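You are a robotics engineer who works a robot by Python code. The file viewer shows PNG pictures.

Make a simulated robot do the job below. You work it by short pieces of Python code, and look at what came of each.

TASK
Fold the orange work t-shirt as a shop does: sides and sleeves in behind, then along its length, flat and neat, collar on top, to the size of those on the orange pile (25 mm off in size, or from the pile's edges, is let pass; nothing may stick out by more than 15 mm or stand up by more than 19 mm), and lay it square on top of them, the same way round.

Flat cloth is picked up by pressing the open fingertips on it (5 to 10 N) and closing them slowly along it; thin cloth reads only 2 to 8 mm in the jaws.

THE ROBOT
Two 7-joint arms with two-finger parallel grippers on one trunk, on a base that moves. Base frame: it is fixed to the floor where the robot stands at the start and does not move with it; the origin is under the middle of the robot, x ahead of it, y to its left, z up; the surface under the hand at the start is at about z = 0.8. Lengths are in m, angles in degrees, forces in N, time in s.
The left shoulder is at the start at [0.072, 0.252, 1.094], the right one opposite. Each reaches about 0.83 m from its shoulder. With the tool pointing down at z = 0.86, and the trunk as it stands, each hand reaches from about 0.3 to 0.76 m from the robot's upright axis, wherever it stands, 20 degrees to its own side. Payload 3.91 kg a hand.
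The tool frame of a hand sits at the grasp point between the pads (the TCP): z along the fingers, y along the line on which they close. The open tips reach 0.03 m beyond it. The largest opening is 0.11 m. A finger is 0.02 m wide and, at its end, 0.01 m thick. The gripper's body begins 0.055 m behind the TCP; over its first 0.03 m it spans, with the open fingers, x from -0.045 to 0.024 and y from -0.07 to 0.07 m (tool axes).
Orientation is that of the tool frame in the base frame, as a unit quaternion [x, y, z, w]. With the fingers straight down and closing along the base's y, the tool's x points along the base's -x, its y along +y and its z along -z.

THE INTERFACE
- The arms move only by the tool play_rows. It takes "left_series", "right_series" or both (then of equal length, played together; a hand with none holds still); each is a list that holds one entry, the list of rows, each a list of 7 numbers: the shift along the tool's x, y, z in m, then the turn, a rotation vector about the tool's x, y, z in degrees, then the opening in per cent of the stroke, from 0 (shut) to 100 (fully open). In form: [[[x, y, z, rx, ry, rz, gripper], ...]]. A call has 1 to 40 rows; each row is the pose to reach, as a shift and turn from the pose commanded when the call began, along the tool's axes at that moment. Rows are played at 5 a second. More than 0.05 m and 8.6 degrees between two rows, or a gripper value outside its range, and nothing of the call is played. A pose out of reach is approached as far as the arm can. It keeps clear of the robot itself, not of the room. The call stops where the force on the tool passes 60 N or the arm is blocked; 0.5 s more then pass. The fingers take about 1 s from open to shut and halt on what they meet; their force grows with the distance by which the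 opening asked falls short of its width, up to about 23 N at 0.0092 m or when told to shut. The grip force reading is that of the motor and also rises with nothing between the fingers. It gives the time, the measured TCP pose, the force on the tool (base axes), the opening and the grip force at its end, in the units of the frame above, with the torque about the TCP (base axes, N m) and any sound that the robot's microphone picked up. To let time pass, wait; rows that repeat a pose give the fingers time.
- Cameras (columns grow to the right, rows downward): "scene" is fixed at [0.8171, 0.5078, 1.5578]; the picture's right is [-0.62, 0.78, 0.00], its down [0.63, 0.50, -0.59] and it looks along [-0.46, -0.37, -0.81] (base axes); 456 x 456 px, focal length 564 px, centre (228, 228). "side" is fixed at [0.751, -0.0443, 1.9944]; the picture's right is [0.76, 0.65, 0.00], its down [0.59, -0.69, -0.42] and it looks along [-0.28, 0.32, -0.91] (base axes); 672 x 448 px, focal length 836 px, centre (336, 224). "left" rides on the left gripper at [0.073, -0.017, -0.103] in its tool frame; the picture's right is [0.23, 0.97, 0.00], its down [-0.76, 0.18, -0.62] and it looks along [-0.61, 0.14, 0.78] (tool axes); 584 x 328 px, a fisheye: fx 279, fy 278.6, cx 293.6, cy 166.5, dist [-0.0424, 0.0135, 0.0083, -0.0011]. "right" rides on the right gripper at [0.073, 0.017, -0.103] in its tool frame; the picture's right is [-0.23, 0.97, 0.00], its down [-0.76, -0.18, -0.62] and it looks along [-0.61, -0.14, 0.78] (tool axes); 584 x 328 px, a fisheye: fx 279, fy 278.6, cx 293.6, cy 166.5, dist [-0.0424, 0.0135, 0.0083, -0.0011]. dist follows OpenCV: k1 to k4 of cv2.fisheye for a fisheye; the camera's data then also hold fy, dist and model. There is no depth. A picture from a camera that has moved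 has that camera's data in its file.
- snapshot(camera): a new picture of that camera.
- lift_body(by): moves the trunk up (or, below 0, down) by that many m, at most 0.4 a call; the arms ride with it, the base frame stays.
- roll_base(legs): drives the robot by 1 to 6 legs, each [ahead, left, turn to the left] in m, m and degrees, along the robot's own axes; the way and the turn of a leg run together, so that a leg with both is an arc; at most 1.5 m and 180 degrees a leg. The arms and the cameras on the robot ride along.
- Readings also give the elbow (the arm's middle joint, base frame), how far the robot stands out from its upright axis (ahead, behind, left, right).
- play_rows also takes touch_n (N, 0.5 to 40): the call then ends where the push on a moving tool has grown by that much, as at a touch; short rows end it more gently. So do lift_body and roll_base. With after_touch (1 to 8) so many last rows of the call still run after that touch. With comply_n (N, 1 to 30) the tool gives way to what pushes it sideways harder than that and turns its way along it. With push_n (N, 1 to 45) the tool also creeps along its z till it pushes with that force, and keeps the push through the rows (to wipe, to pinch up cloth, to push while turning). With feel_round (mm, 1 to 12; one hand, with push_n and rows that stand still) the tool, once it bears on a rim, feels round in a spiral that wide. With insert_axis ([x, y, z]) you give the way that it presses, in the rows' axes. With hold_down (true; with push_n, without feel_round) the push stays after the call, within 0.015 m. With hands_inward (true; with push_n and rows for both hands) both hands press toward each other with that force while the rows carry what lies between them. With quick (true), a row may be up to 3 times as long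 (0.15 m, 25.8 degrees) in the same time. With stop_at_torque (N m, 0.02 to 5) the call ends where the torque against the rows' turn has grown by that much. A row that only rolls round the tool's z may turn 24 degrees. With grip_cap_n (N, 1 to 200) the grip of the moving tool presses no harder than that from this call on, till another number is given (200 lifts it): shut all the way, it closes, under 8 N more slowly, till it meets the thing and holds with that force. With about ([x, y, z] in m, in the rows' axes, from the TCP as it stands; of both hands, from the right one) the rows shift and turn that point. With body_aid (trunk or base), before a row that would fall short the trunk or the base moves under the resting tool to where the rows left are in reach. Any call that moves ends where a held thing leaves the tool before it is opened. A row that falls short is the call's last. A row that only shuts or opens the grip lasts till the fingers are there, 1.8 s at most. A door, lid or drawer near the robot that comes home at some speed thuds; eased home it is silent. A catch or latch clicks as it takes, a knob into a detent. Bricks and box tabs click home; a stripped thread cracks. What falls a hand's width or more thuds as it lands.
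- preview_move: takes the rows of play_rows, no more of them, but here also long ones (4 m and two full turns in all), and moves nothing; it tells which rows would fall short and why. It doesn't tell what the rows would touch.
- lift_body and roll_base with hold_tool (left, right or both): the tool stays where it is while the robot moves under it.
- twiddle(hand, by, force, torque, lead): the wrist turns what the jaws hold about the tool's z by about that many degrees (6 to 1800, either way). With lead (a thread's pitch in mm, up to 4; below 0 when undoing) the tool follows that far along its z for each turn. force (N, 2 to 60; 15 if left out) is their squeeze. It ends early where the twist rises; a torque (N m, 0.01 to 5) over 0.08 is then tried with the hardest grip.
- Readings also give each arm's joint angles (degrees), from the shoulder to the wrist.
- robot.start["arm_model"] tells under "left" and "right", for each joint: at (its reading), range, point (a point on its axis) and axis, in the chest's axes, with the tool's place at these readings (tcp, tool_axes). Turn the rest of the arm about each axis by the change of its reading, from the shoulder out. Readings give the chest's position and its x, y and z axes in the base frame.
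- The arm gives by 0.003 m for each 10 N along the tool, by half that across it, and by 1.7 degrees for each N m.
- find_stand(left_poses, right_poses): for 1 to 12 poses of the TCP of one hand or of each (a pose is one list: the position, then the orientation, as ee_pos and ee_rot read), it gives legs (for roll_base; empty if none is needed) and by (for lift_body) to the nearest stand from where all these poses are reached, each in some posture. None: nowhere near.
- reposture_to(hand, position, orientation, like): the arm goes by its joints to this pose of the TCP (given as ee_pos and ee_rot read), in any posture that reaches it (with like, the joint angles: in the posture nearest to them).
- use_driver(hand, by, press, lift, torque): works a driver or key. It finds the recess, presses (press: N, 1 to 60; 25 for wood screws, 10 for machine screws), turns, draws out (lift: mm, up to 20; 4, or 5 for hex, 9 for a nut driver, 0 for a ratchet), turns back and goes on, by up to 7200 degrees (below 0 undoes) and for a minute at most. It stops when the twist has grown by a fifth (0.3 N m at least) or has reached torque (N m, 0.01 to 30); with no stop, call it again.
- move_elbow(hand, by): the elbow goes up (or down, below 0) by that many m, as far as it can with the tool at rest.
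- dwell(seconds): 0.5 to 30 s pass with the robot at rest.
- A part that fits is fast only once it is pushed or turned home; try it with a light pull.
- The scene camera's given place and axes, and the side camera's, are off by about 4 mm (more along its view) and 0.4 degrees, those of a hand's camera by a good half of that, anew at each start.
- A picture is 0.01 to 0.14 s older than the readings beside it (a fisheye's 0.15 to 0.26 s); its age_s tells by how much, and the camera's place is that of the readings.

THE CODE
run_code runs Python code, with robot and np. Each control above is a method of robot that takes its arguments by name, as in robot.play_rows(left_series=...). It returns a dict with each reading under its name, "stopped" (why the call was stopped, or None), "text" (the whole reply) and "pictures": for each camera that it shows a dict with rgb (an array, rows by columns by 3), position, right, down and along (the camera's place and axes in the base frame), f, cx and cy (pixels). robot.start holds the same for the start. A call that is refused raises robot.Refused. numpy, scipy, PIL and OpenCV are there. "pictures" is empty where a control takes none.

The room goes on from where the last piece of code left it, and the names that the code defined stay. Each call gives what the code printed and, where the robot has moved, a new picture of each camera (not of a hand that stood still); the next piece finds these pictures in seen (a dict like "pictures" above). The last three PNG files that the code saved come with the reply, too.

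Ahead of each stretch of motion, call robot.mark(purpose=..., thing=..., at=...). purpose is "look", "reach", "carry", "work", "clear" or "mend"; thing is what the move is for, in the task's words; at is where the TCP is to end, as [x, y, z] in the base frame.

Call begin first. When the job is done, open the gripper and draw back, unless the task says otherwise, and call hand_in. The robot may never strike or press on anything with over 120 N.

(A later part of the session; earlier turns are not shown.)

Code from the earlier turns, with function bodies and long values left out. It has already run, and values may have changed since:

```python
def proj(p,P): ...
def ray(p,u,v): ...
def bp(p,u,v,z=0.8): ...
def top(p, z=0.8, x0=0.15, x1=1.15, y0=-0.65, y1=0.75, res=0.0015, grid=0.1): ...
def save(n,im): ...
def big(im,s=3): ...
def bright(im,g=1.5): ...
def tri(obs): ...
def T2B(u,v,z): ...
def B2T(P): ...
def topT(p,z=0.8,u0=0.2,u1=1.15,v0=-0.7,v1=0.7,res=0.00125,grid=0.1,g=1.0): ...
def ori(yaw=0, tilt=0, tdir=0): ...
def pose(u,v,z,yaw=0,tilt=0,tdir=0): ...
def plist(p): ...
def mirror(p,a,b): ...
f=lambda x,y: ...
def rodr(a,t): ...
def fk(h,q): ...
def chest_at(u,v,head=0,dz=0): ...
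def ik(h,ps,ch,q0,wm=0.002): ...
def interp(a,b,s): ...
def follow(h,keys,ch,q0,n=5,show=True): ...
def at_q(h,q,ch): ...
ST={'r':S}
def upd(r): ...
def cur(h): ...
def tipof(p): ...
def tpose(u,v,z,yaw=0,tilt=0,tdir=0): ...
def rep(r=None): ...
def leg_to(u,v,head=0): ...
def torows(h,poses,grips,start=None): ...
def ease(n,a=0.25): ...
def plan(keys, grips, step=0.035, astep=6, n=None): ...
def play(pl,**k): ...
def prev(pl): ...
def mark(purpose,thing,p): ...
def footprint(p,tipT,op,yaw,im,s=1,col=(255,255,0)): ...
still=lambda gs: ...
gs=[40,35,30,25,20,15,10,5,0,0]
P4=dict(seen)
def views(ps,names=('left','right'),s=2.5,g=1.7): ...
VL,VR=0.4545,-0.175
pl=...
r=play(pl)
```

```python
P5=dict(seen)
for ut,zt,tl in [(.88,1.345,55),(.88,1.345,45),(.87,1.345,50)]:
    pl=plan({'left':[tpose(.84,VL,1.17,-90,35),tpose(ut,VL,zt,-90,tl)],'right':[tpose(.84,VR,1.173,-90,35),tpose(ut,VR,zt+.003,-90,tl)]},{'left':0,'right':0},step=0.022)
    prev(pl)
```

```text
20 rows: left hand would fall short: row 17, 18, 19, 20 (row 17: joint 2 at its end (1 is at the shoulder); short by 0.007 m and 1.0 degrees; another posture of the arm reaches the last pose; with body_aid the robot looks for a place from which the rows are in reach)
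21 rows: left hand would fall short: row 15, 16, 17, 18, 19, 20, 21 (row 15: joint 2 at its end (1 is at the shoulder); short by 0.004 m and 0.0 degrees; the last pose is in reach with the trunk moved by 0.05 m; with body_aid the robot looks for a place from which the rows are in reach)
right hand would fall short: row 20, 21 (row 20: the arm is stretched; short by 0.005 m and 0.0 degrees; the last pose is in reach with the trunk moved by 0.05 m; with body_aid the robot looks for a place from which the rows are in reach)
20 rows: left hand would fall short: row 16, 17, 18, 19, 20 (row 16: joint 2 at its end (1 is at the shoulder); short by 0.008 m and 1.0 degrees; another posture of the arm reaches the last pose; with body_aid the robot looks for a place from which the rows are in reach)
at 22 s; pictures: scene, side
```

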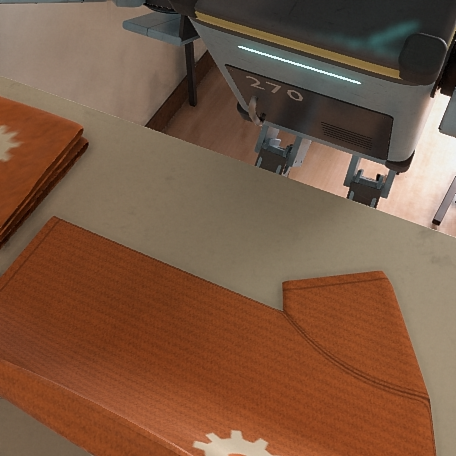

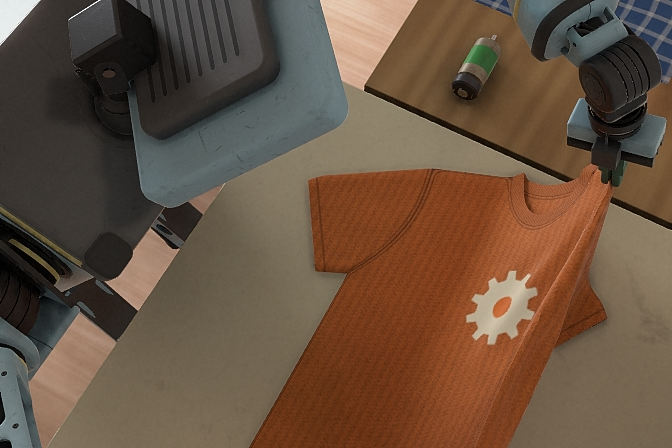

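```python
pl=plan({'left':[tpose(.84,VL,1.12,-90,35),tpose(.885,VL,1.225,-90,55)],'right':[tpose(.84,VR,1.123,-90,35),tpose(.885,VR,1.228,-90,55)]},{'left':0,'right':0},step=0.022,astep=4)
t=robot.preview_move(**pl)['text']; print(t)
if 'every row' in t:
    r=play(pl)
    r=upd(robot.lift_body(by=0.12)); rep(r)
```

```text
every row is in reach
t 25.5 stopped None
left tip [0.8858 0.4543 1.2238] zax [ 0.82 -0.01 -0.57] F [ 0.4 -0.9 -1.3] open 0.0035 ff 22.8 q [-20 139  70  73  87 -58 -54] elb [0.44 0.58 1.26]
right tip [ 0.8833 -0.1771  1.2284] zax [ 0.82  0.   -0.57] F [ 0.4  0.9 -0.3] open 0.0041 ff 23.0 q [ 154   40 -100   73  -99   62  -54] elb [ 0.45 -0.31  1.24]
base [0.153 0.141] -0.6 chest [0.205 0.137 1.103] [0.8459, 0.1754, -0.5037] [-0.358, 0.157]
t 28.0 stopped None
left tip [0.8884 0.4543 1.3416] zax [ 0.82 -0.   -0.57] F [-0.5 -1.6 -0.7] open 0.0035 ff 22.9 q [-35 147  60  62  96 -50 -60] elb [0.42 0.55 1.4 ]
right tip [ 0.886  -0.1763  1.3456] zax [ 0.82  0.01 -0.57] F [0.5 1.4 0.3] open 0.0041 ff 22.4 q [ 126   35  -80   61 -110   67  -63] elb [ 0.45 -0.28  1.33]
base [0.153 0.141] -0.6 chest [0.165 0.138 1.229] [0.9424, 0.1954, -0.2714] [-0.478, 0.037]
at 29 s; pictures: scene, right, left, side
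```

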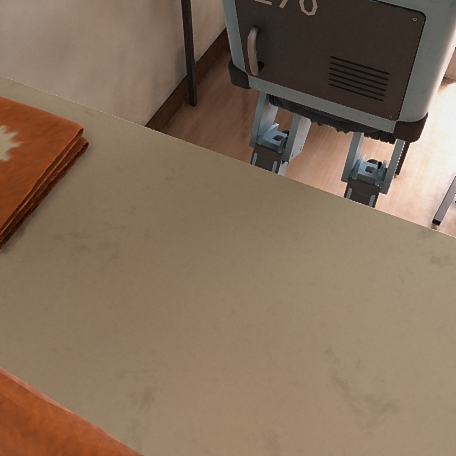

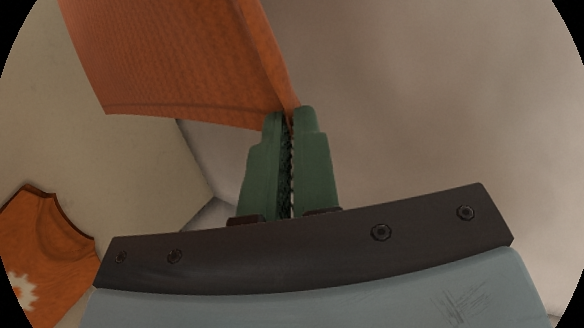

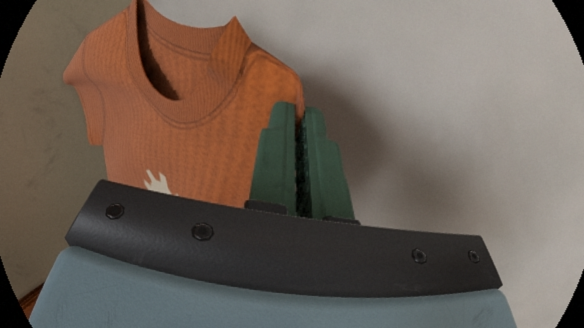

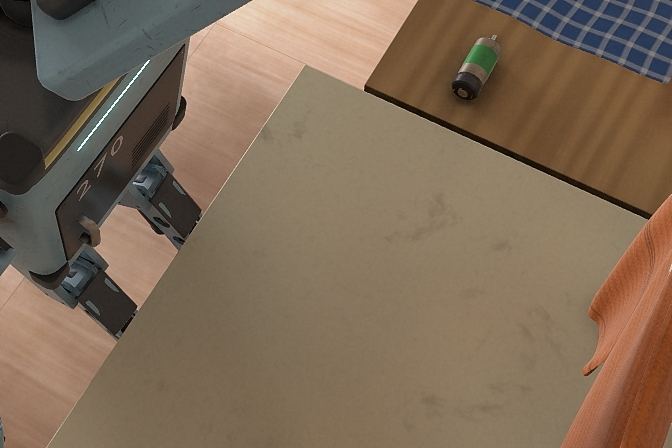

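```python
P6=dict(seen)
for o in [[(P6['side'],589,315),(P6['left'],63.5,76)],[(P6['side'],585,375),(P6['left'],90,145)]]:
    X,e=tri(o); print(B2T(X),e)
save('a.png',bright(big(P6['side']['rgb'][180:448,520:672],4),1.2))
views(P6,('left','right'))
```

```text
[0.86073246 0.32567133 0.82230293] [array([ 0.1, -0. ]), array([-0.,  0.])]
[0.87375426 0.20241908 0.91794511] [array([-1.1, -0.5]), array([ 0.6, -0.3])]
at 29 s; pictures: a.png, v_left.png, v_right.png
```

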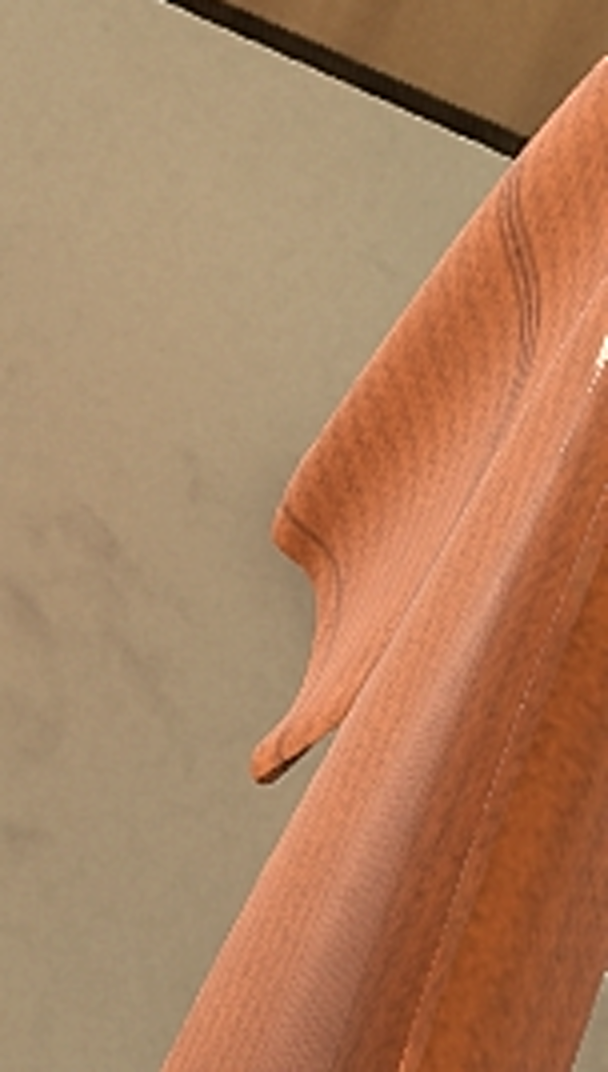

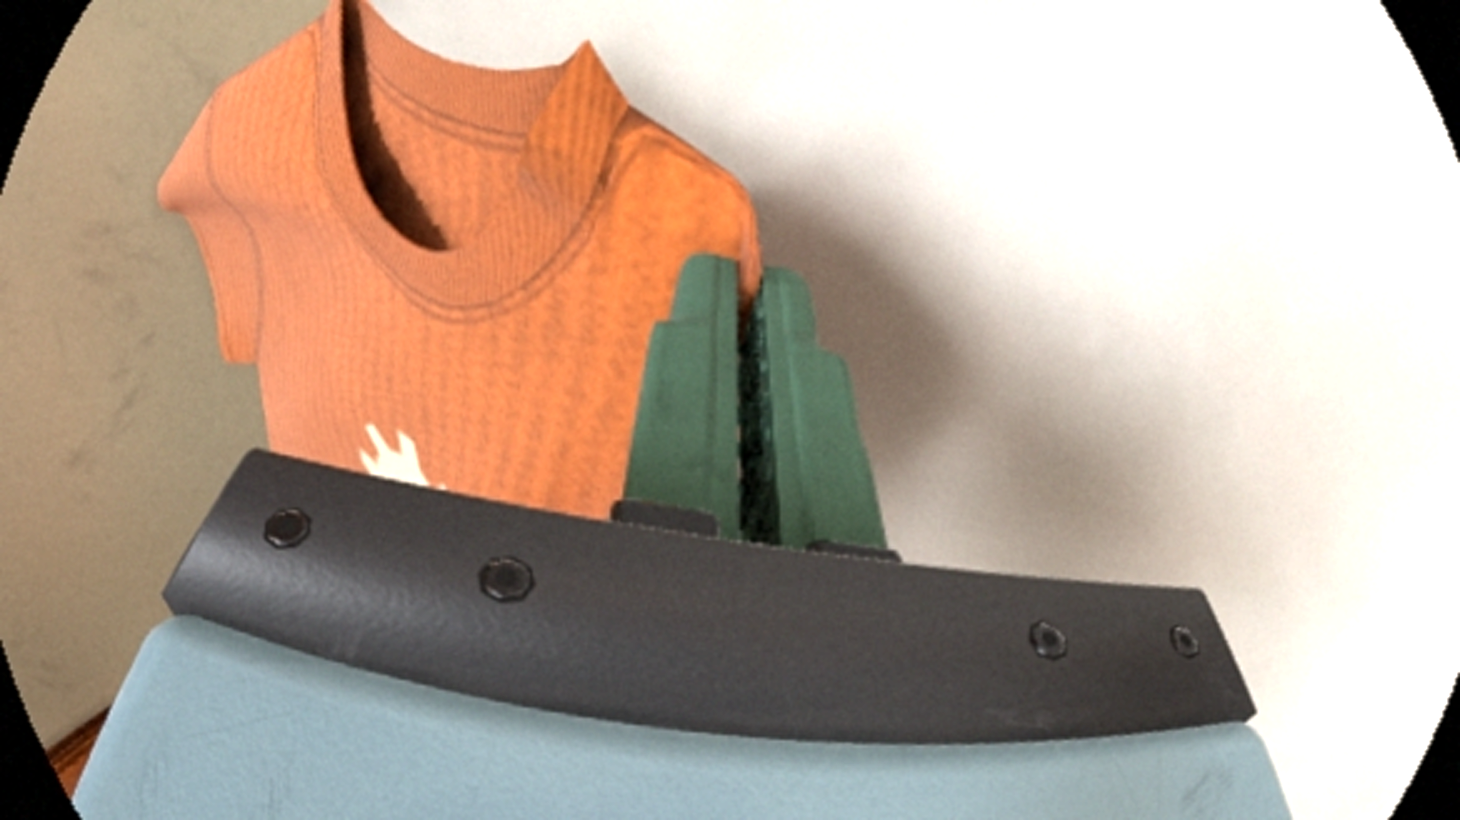

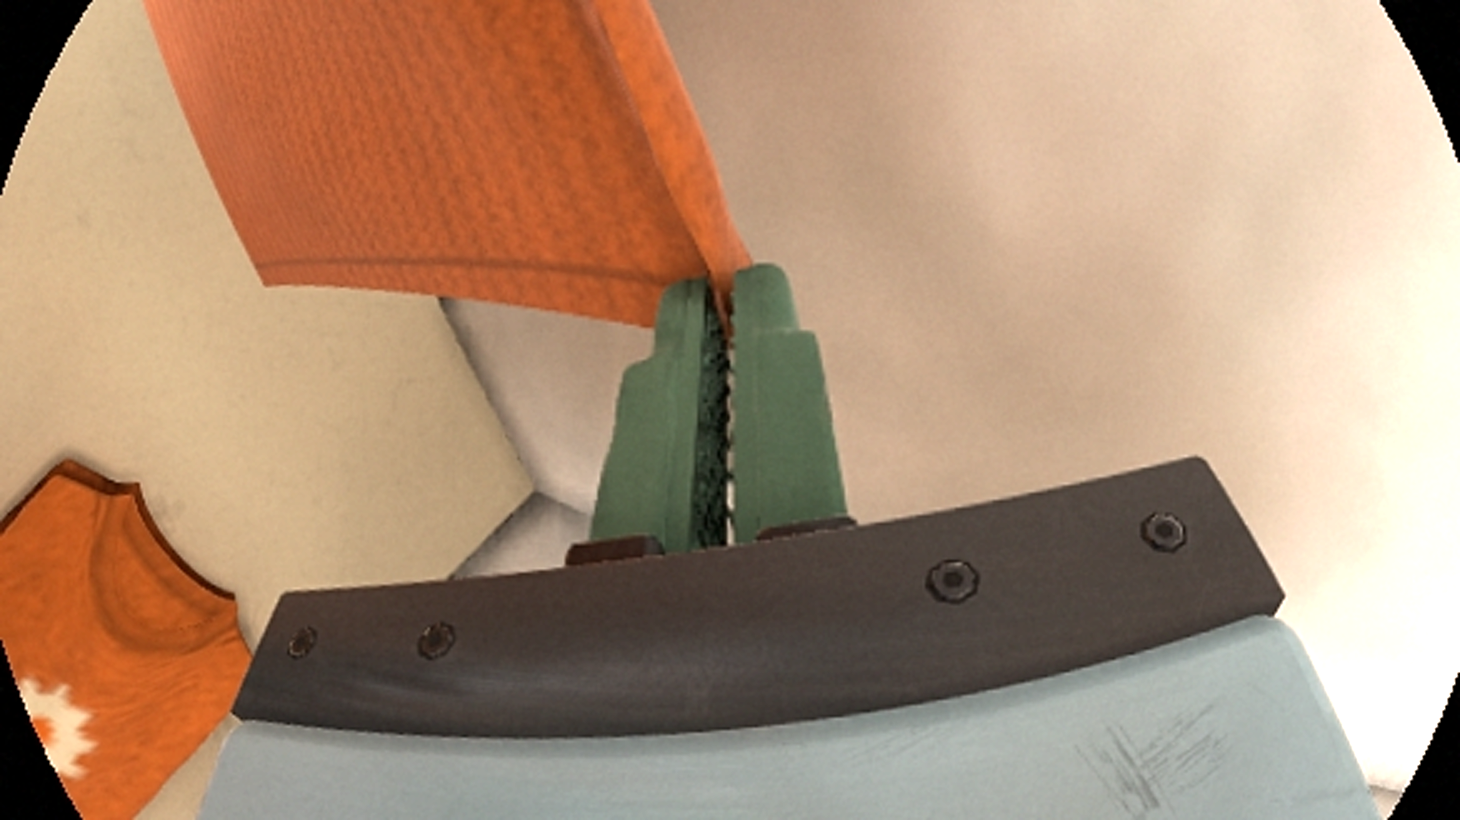

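```python
way=[(.83,1.326,55),(.76,1.288,55),(.67,1.205,55),(.50,1.02,50),(.38,.885,45),(.315,.822,45)]
keys={'left':[tpose(u,VL,z,-90,t) for u,z,t in way],'right':[tpose(u,VR,z+.003,-90,t) for u,z,t in way]}
pl=plan(keys,{'left':0,'right':0},n=40)
prev(pl)
def chest_now(): return (np.array(ST['r']['chest position']),np.array(ST['r']['chest axes']).T)
for h in keys: follow(h,[cur(h)]+keys[h],chest_now(),ST['r'][h+'_joint angles'])
```

```text
40 rows: left hand would fall short: row 19, 20, 21, 22, 23, 24, 25, 26, 27, 28, 29, 30, 31, 32, 33, 34, 35, 36, 37, 38, 39, 40 (row 19: joint 4 at its end (1 is at the shoulder); short by 0.012 m and 0.0 degrees; the last pose is in reach with the trunk moved by -0.45 m; with body_aid the robot looks for a place from which the rows are in reach)
right hand would fall short: row 19, 20, 21, 22, 23, 24, 25, 26, 27, 28, 29, 30, 31, 32, 33, 34, 35, 36, 37, 38, 39, 40 (row 19: joint 4 at its end (1 is at the shoulder); short by 0.009 m and 0.0 degrees; no clear posture reaches the last pose from here; it does with the base 0.1 m ahead and 0.0 to the left; it does with the tool turned by [10.0, 2.0, 11.0] degrees about the base axes; with body_aid the robot looks for a place from which the rows are in reach)
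left [0.81 0.45 1.34] q [-37 134  72  83  80 -59 -48] err 0.0000 0.0 worst 0.0000 elbow [0.39 0.61 1.37]
left [0.74 0.45 1.31] q [-28 124  64 104  75 -59 -36] err 0.0000 0.0 worst 0.0000 elbow [0.34 0.65 1.37]
left [0.65 0.45 1.22] q [-21 112  51 129  61 -61 -21] err 0.0000 0.0 worst 0.0000 elbow [0.29 0.69 1.33]
left [0.48 0.45 1.04] q [  3  46  21 143  52 -83 -66] err 0.0623 13.3 worst 0.0756 elbow [0.17 0.63 1.  ]
left [0.36 0.45 0.91] q [ -29  -22   38  143   54  -60 -141] err 0.0417 9.0 worst 0.0827 elbow [-0.02  0.28  0.98]
left [0.29 0.45 0.84] q [ -52  -12   22  143   45  -36 -130] err 0.0031 0.7 worst 0.0423 elbow [-0.11  0.34  1.07]
right [ 0.81 -0.18  1.35] q [ 127   45  -82   81 -111   70  -52] err 0.0000 0.0 worst 0.0000 elbow [ 0.42 -0.33  1.32]
right [ 0.74 -0.18  1.31] q [ 126   56  -82  103 -114   73  -41] err 0.0000 0.0 worst 0.0000 elbow [ 0.38 -0.38  1.3 ]
right [ 0.65 -0.18  1.23] q [ 120   70  -84  129 -121   74  -28] err 0.0000 0.0 worst 0.0000 elbow [ 0.32 -0.42  1.26]
right [ 0.48 -0.18  1.04] q [  48   95  -47  143 -133   46  -27] err 0.0621 13.1 worst 0.0751 elbow [ 0.19 -0.45  1.24]
right [ 0.36 -0.18  0.91] q [ 108  123 -146  143 -163   18  -43] err 0.0521 15.9 worst 0.0846 elbow [ 0.01 -0.4   1.19]
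right [ 0.29 -0.18  0.85] q [  97  128 -146  143 -163   14  -49] err 0.0610 17.8 worst 0.0788 elbow [-0.01 -0.39  1.23]
at 30 s; pictures: scene, side
```

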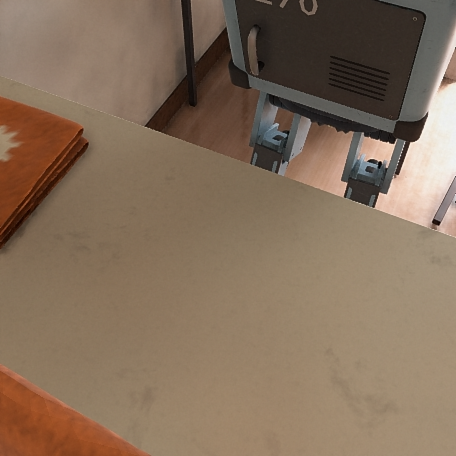

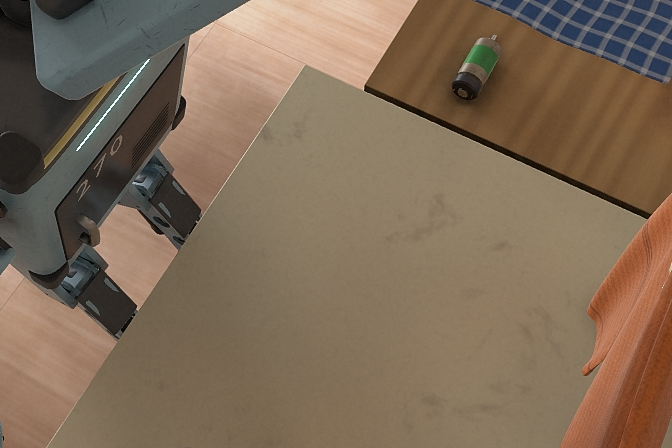

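```python
mark('work','orange work t-shirt',tpose(.315,VL,.822,-90,45))
way=[(.83,1.326,55),(.76,1.285,53),(.69,1.215,50)]
keys={'left':[tpose(u,VL,z,-90,t) for u,z,t in way],'right':[tpose(u,VR,z+.003,-90,t) for u,z,t in way]}
pl=plan(keys,{'left':0,'right':0},step=0.02)
t=robot.preview_move(**pl)['text']; print(t)
if 'every row' in t:
    r=play(pl)
    r=upd(robot.roll_base(legs=[[-0.19,0,0]],hold_tool='both')); rep(r)
```

```text
every row is in reach
t 33.4 stopped None
left tip [0.6868 0.4557 1.218 ] zax [ 0.76 -0.   -0.64] F [ 0.  -0.8 -1.1] open 0.0035 ff 23.1 q [-16 118  47 121  73 -58 -27] elb [0.3  0.67 1.36]
right tip [ 0.6872 -0.1749  1.2196] zax [ 0.77 -0.   -0.64] F [ 0.1  0.7 -0.3] open 0.0041 ff 23.3 q [ 121   66  -82  121 -115   77  -33] elb [ 0.34 -0.41  1.27]
base [0.153 0.141] -0.6 chest [0.163 0.138 1.229] [0.9424, 0.1954, -0.2714] [-0.478, 0.037]
t 38.5 stopped None
left tip [0.6823 0.4549 1.2175] zax [ 0.76 -0.   -0.65] F [ 0.6 -0.6 -1.3] open 0.0035 ff 23.3 q [-39 142  53  75  90 -43 -48] elb [0.23 0.57 1.37]
right tip [ 0.683  -0.1742  1.2193] zax [ 0.77 -0.   -0.64] F [ 0.3  0.9 -0.4] open 0.0041 ff 23.0 q [ 116   41  -82   73 -115   64  -54] elb [ 0.25 -0.31  1.27]
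base [-0.047  0.139] -0.6 chest [-0.031  0.139  1.229] [0.9427, 0.1954, -0.2704] [-0.478, 0.036]
at 39 s; pictures: scene, right, left, side
```

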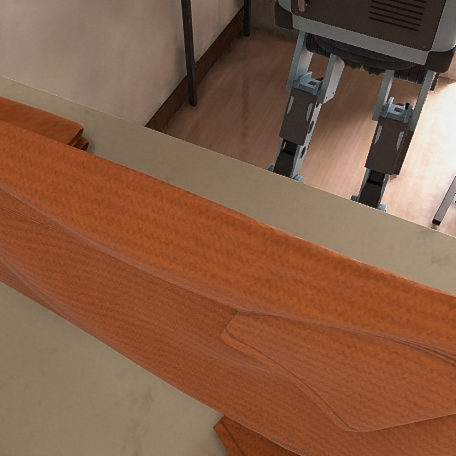

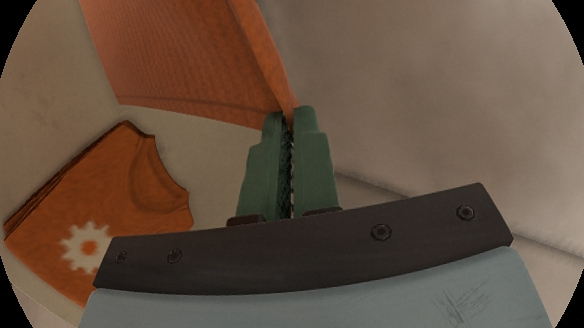

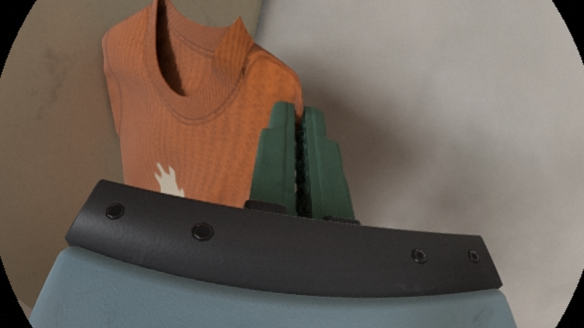

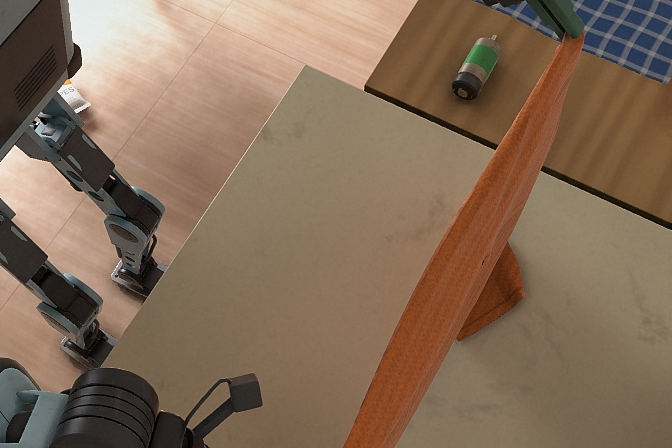

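```python
P7=dict(seen)
way=[(.52,1.04,45),(.39,.895,42),(.318,.822,40)]
keys={'left':[tpose(u,VL,z,-90,t) for u,z,t in way],'right':[tpose(u,VR,z+.003,-90,t) for u,z,t in way]}
pl=plan(keys,{'left':0,'right':0},step=0.02)
t=robot.preview_move(**pl)['text']; print(t)
for h in keys: follow(h,[cur(h)]+keys[h],chest_now(),ST['r'][h+'_joint angles'])
if 'every row' in t:
    r=play(pl)
```

```text
right hand would fall short: row 27, 28, 29, 30, 31, 32 (row 27: joint 5 at its end (1 is at the shoulder); short by 0.004 m and 0.0 degrees; another posture of the arm reaches the last pose; with body_aid the robot looks for a place from which the rows are in reach)
left [0.5  0.45 1.06] q [-38 124  40 118  48 -46  -7] err 0.0000 0.0 worst 0.0000 elbow [0.17 0.66 1.32]
left [0.37 0.45 0.92] q [-49 125  19 134   7 -53  29] err 0.0000 0.0 worst 0.0000 elbow [0.18 0.66 1.28]
left [0.3  0.45 0.84] q [-63 132  12 134 -10 -64  47] err 0.0000 0.0 worst 0.0000 elbow [0.22 0.63 1.24]
right [ 0.5  -0.18  1.06] q [ 103   64  -91  117 -132   62  -26] err 0.0000 0.0 worst 0.0000 elbow [ 0.15 -0.4   1.22]
right [ 0.37 -0.18  0.92] q [  69   73  -85  133 -162   61  -11] err 0.0000 0.0 worst 0.0000 elbow [ 0.08 -0.42  1.15]
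right [ 0.3  -0.18  0.85] q [  -8   10   10  134 -163   70  -92] err 0.0033 2.3 worst 0.0056 elbow [-0.12 -0.17  0.91]
at 40 s; pictures: scene, side
```

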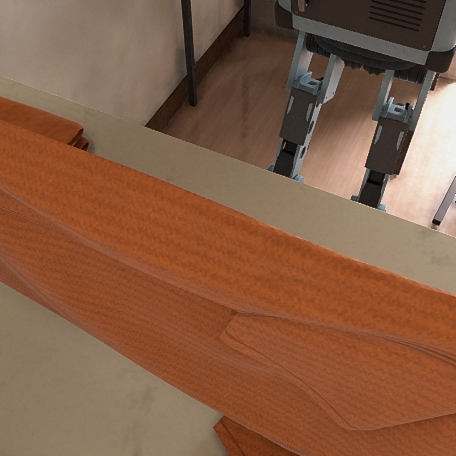

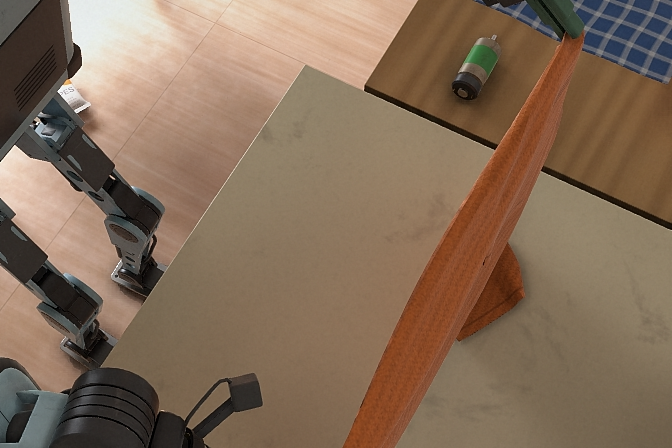

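```python
for ue,t1,t2,t3 in [(.318,40,32,30),(.318,38,28,22),(.318,35,22,15),(.335,40,32,30)]:
    way=[(.52,1.04,t1),(.39+(ue-.318)/2,.895,t2),(ue,.82,t3)]
    keys={'left':[tpose(u,VL,z,-90,t) for u,z,t in way],'right':[tpose(u,VR,z+.003,-90,t) for u,z,t in way]}
    pl=plan(keys,{'left':0,'right':0},step=0.02)
    print(ue,t3);prev(pl)
    follow('right',[cur('right')]+keys['right'],chest_now(),ST['r']['right_joint angles'])
```

```text
0.318 30
32 rows: every row is in reach
right [ 0.5  -0.18  1.07] q [ 105   63  -91  114 -125   65  -31] err 0.0000 0.0 worst 0.0000 elbow [ 0.16 -0.4   1.22]
right [ 0.37 -0.18  0.92] q [  83   71  -93  130 -143   63  -18] err 0.0000 0.0 worst 0.0000 elbow [ 0.11 -0.42  1.17]
right [ 0.3  -0.18  0.85] q [  54   73  -80  133 -160   62  -13] err 0.0000 0.0 worst 0.0000 elbow [ 0.06 -0.42  1.13]
0.318 22
32 rows: every row is in reach
right [ 0.5  -0.18  1.07] q [ 106   62  -91  113 -122   66  -32] err 0.0000 0.0 worst 0.0000 elbow [ 0.17 -0.39  1.22]
right [ 0.38 -0.18  0.92] q [  86   70  -94  128 -137   64  -21] err 0.0000 0.0 worst 0.0000 elbow [ 0.11 -0.42  1.17]
right [ 0.31 -0.18  0.85] q [  67   72  -90  130 -146   63  -17] err 0.0000 0.0 worst 0.0000 elbow [ 0.09 -0.42  1.14]
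0.318 15
32 rows: every row is in reach
right [ 0.5  -0.18  1.07] q [ 106   61  -91  111 -118   68  -35] err 0.0000 0.0 worst 0.0000 elbow [ 0.17 -0.39  1.23]
right [ 0.38 -0.18  0.93] q [  89   68  -95  125 -127   67  -26] err 0.0000 0.0 worst 0.0000 elbow [ 0.13 -0.41  1.18]
right [ 0.31 -0.18  0.85] q [  74   70  -93  127 -134   65  -23] err 0.0000 0.0 worst 0.0000 elbow [ 0.1  -0.42  1.15]
0.335 30
32 rows: every row is in reach
right [ 0.5  -0.18  1.07] q [ 105   63  -91  114 -125   65  -31] err 0.0000 0.0 worst 0.0000 elbow [ 0.16 -0.4   1.22]
right [ 0.38 -0.18  0.92] q [  83   71  -93  128 -143   63  -18] err 0.0000 0.0 worst 0.0000 elbow [ 0.11 -0.42  1.17]
right [ 0.32 -0.18  0.85] q [  58   72  -82  130 -158   61  -14] err 0.0000 0.0 worst 0.0000 elbow [ 0.08 -0.42  1.13]
at 40 s; pictures: scene, side
```

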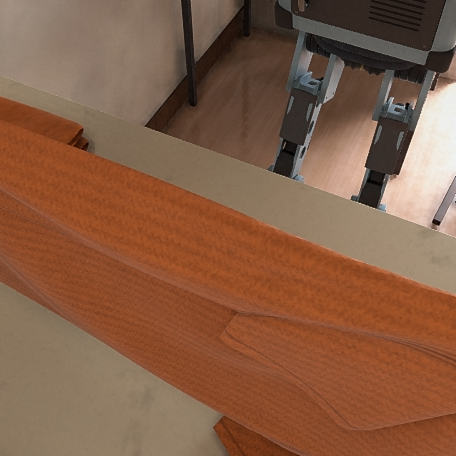

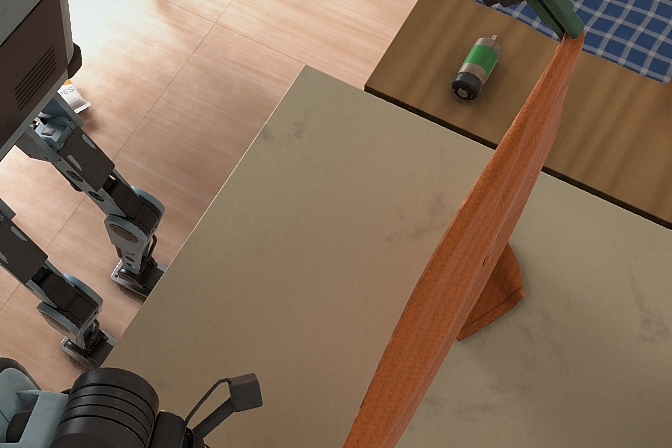

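```python
way=[(.52,1.04,40),(.39,.895,32),(.318,.82,30)]
keys={'left':[tpose(u,VL,z,-90,t) for u,z,t in way],'right':[tpose(u,VR,z+.003,-90,t) for u,z,t in way]}
pl=plan(keys,{'left':0,'right':0},step=0.02)
r=play(pl)
```

```text
t 47.5 stopped None
left tip [0.3178 0.4547 0.8203] zax [ 0.5  -0.   -0.87] F [ 0.6 -0.2 -0.4] open 0.0035 ff 22.4 q [-60 125  20 133   9 -52  28] elb [0.19 0.66 1.24]
right tip [ 0.3173 -0.1742  0.8233] zax [ 0.5   0.   -0.87] F [0.2 0.2 0.2] open 0.0041 ff 22.5 q [  74   73 -103  133 -161   60   -6] elb [ 0.09 -0.42  1.15]
base [-0.047  0.139] -0.6 chest [-0.032  0.139  1.23 ] [0.943, 0.1955, -0.2695] [-0.478, 0.036]
at 48 s; pictures: scene, right, left, side
```

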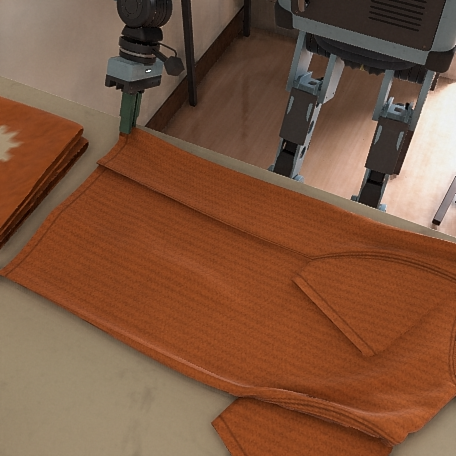

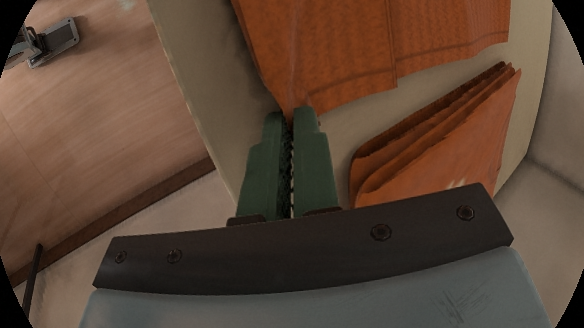

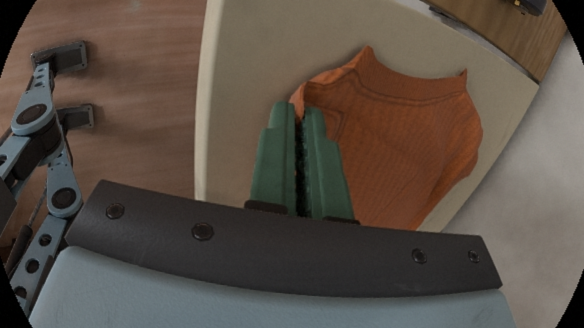

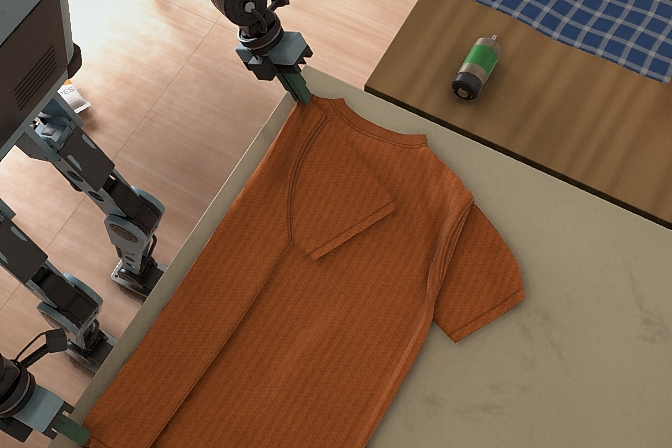

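```python
P8=dict(seen)
def tv(ps,names=('side','scene'),z=0.805,**k):
    kk=dict(u0=0.24,u1=0.92,v0=-0.3,v1=0.58,res=0.0008,grid=0.05,g=1.45); kk.update(k)
    for n in names: save('t_%s.png'%n,topT(ps[n],z=z,**kk))
tv(P8)
save('a.png',bright(big(P8['scene']['rgb'][230:456,0:456],3),1.5))
```

```text
at 48 s; pictures: t_side.png, t_scene.png, a.png
```

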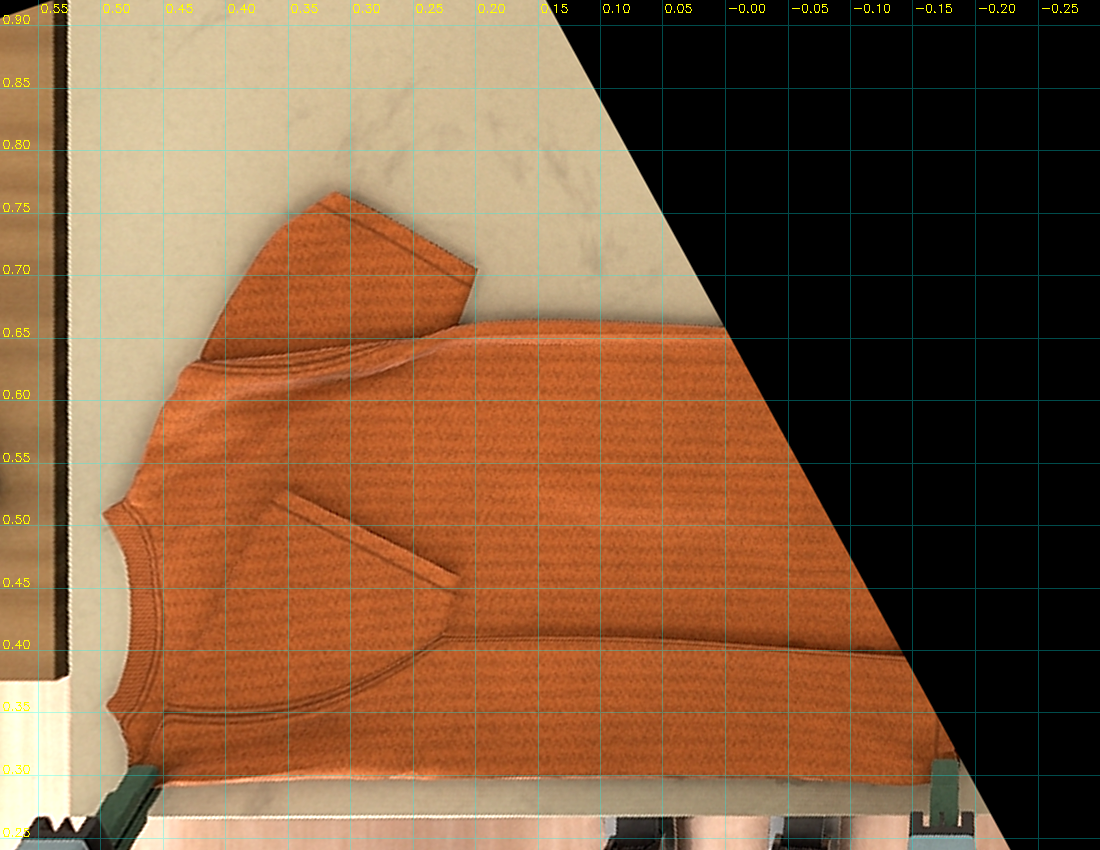

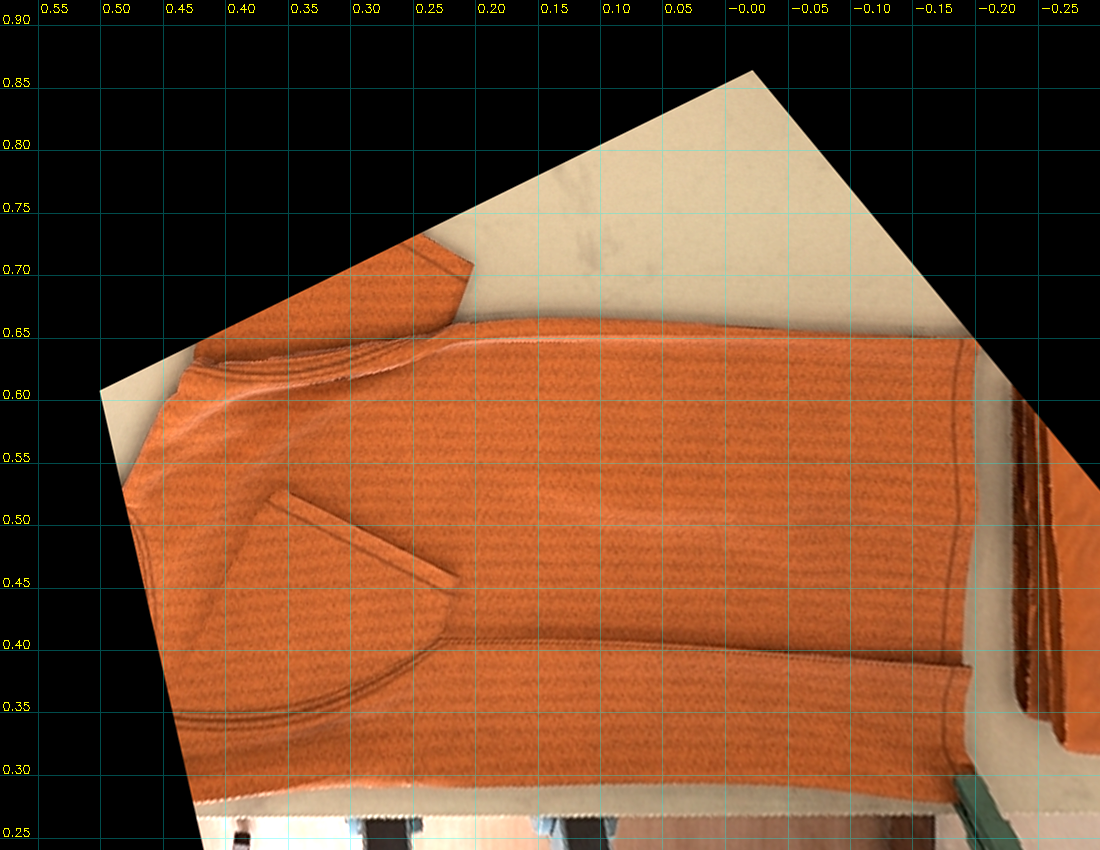

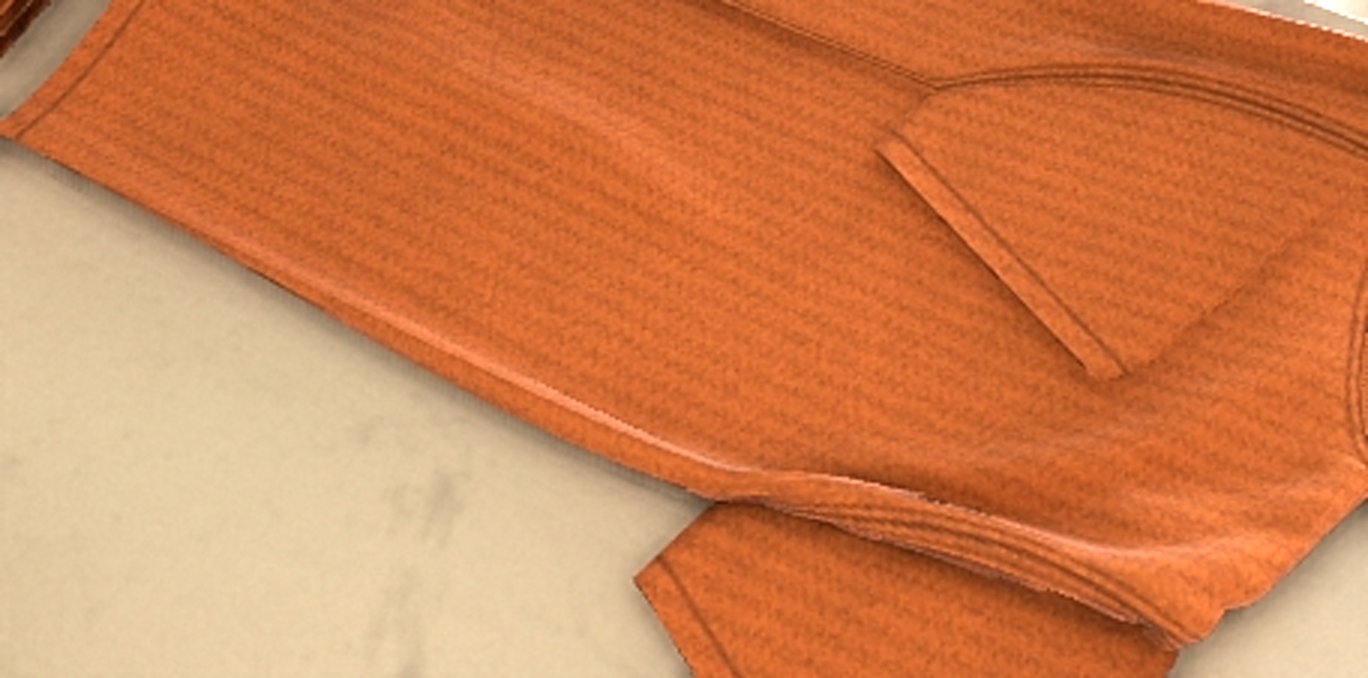

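```python
save('a.png',bright(big(P8['right']['rgb'][0:130,300:540],6),2.0))
save('b.png',bright(big(P8['scene']['rgb'][150:330,0:180],6),1.6))
save('c.png',bright(big(P8['left']['rgb'][20:250,280:520],5),1.8))
print(B2T(bp(P8['right'],508,41,0.805)),B2T(bp(P8['right'],398,85,0.808)))
```

```text
[ 0.69399102 -0.20503302  0.805     ] [ 0.41893195 -0.19274187  0.808     ]
at 48 s; pictures: a.png, b.png, c.png
```

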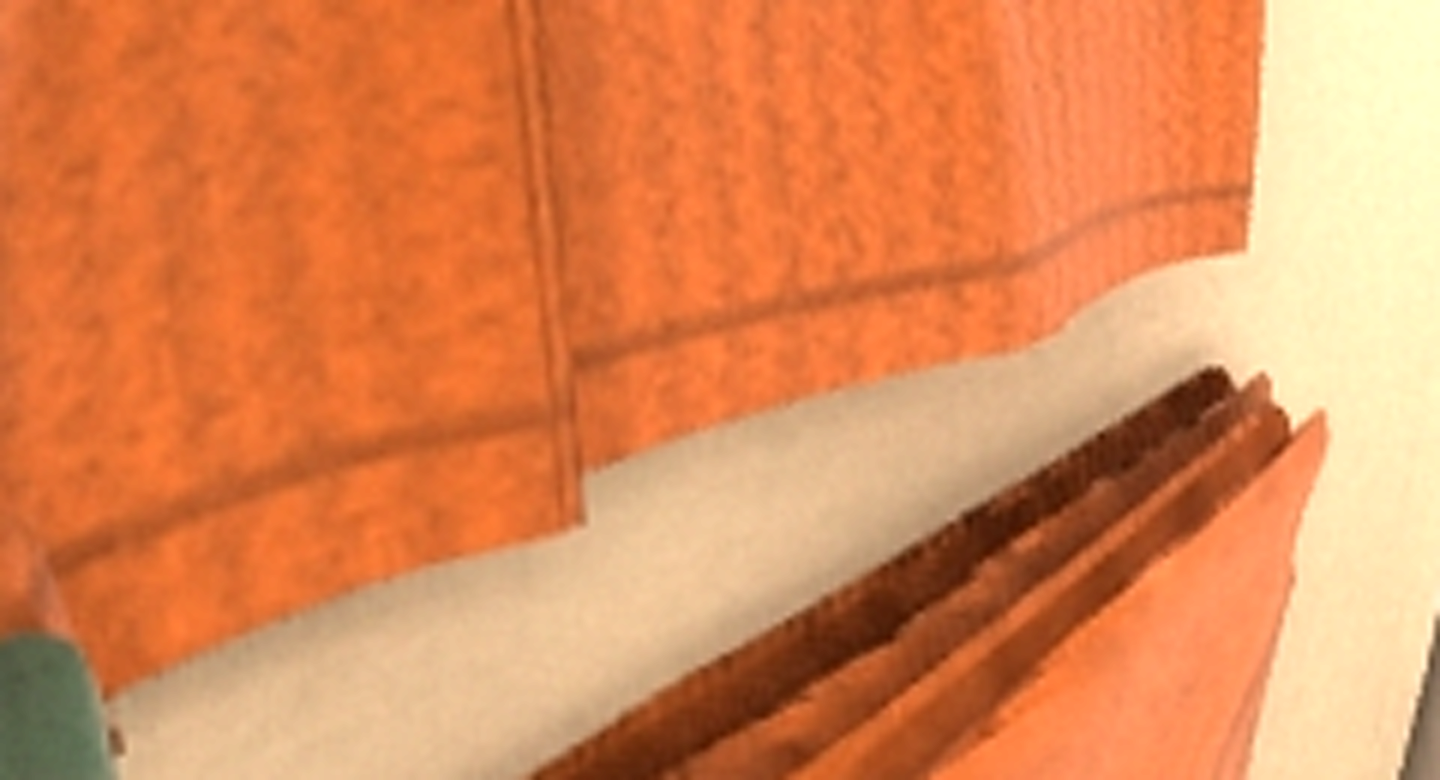

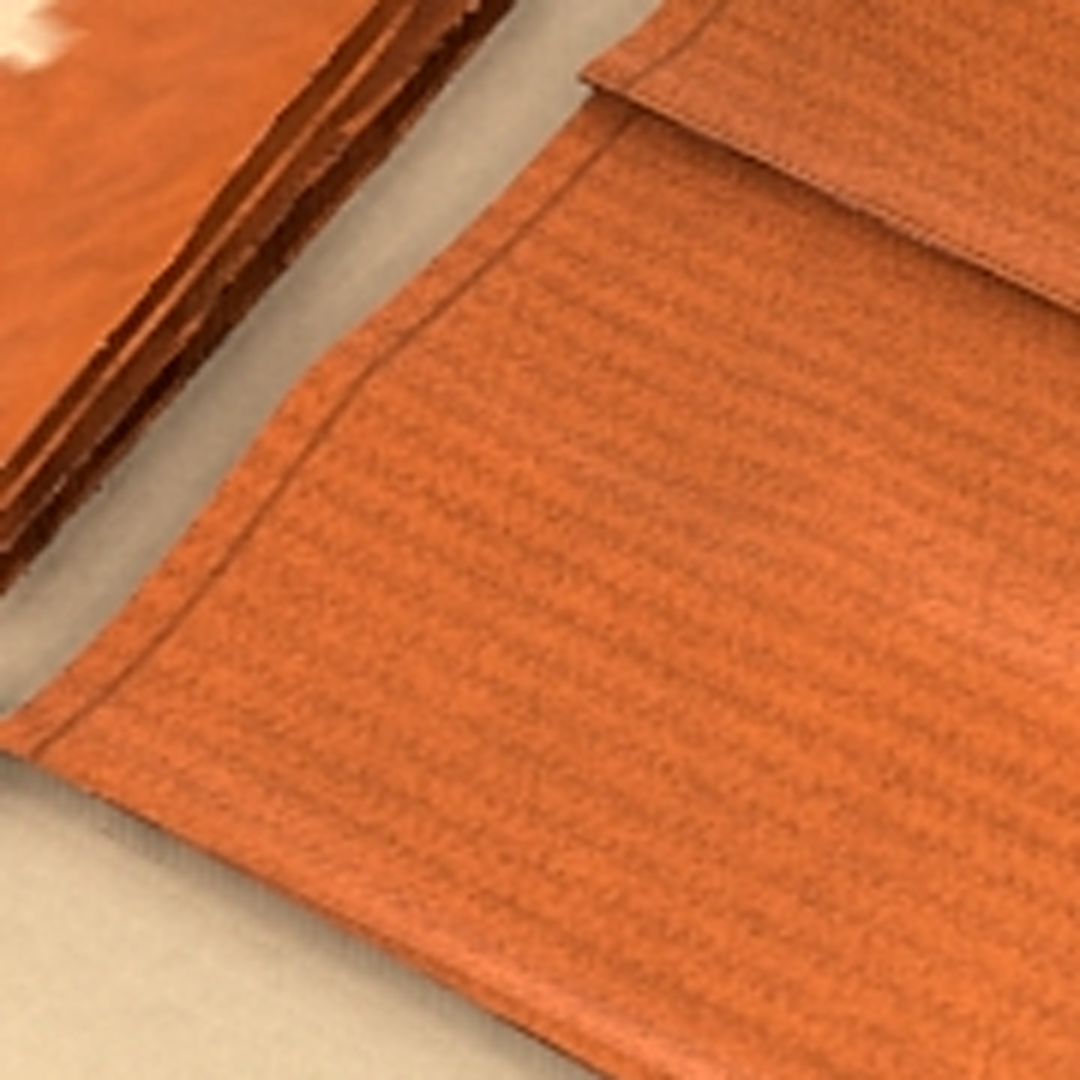

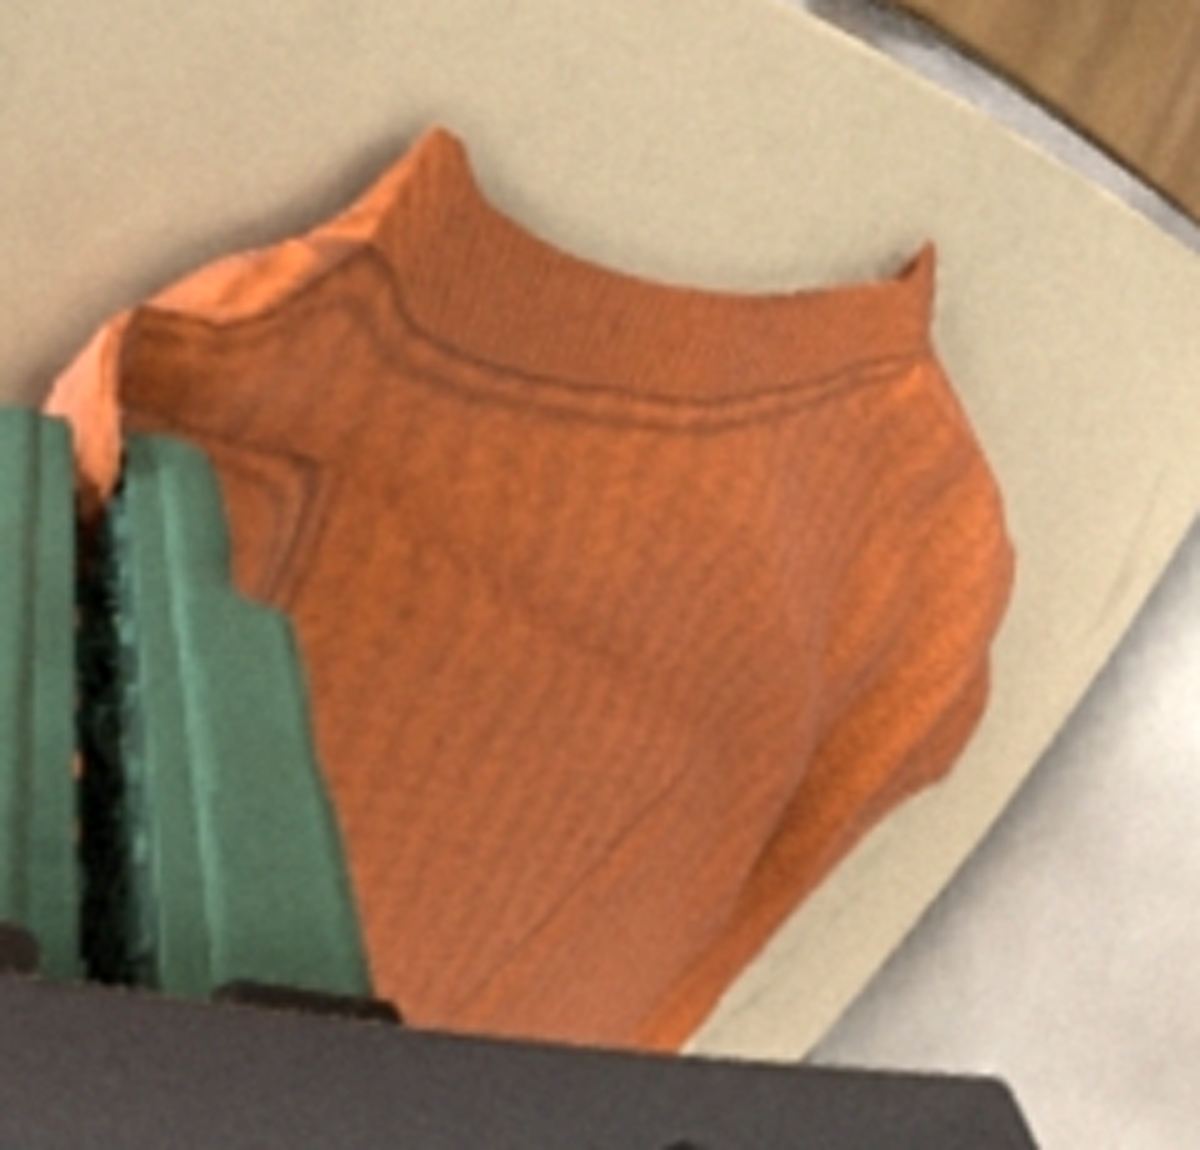

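```python
mark('mend','orange work t-shirt',tpose(.258,VL,.816,-90,20))
keys={'left':[tpose(.258,VL,.816,-90,20)],'right':[tpose(.258,VR,.819,-90,20)]}
pl=plan(keys,{'left':0,'right':0},n=7)
t=robot.preview_move(**pl)['text']; print(t)
if 'every row' in t:
    r=play(pl)
```

```text
every row is in reach
t 49.5 stopped None
left tip [0.2578 0.4546 0.8159] zax [ 0.35 -0.   -0.94] F [ 0.8 -0.8  0. ] open 0.0035 ff 23.0 q [-57 125  15 138  16 -51  25] elb [0.19 0.66 1.25]
right tip [ 0.2575 -0.175   0.82  ] zax [ 0.34 -0.   -0.94] F [0.6 0.4 0.2] open 0.0041 ff 23.1 q [  73   76 -103  138 -152   63  -10] elb [ 0.07 -0.43  1.16]
base [-0.047  0.139] -0.6 chest [-0.033  0.139  1.23 ] [0.943, 0.1955, -0.2693] [-0.478, 0.036]
at 50 s; pictures: scene, right, left, side
```

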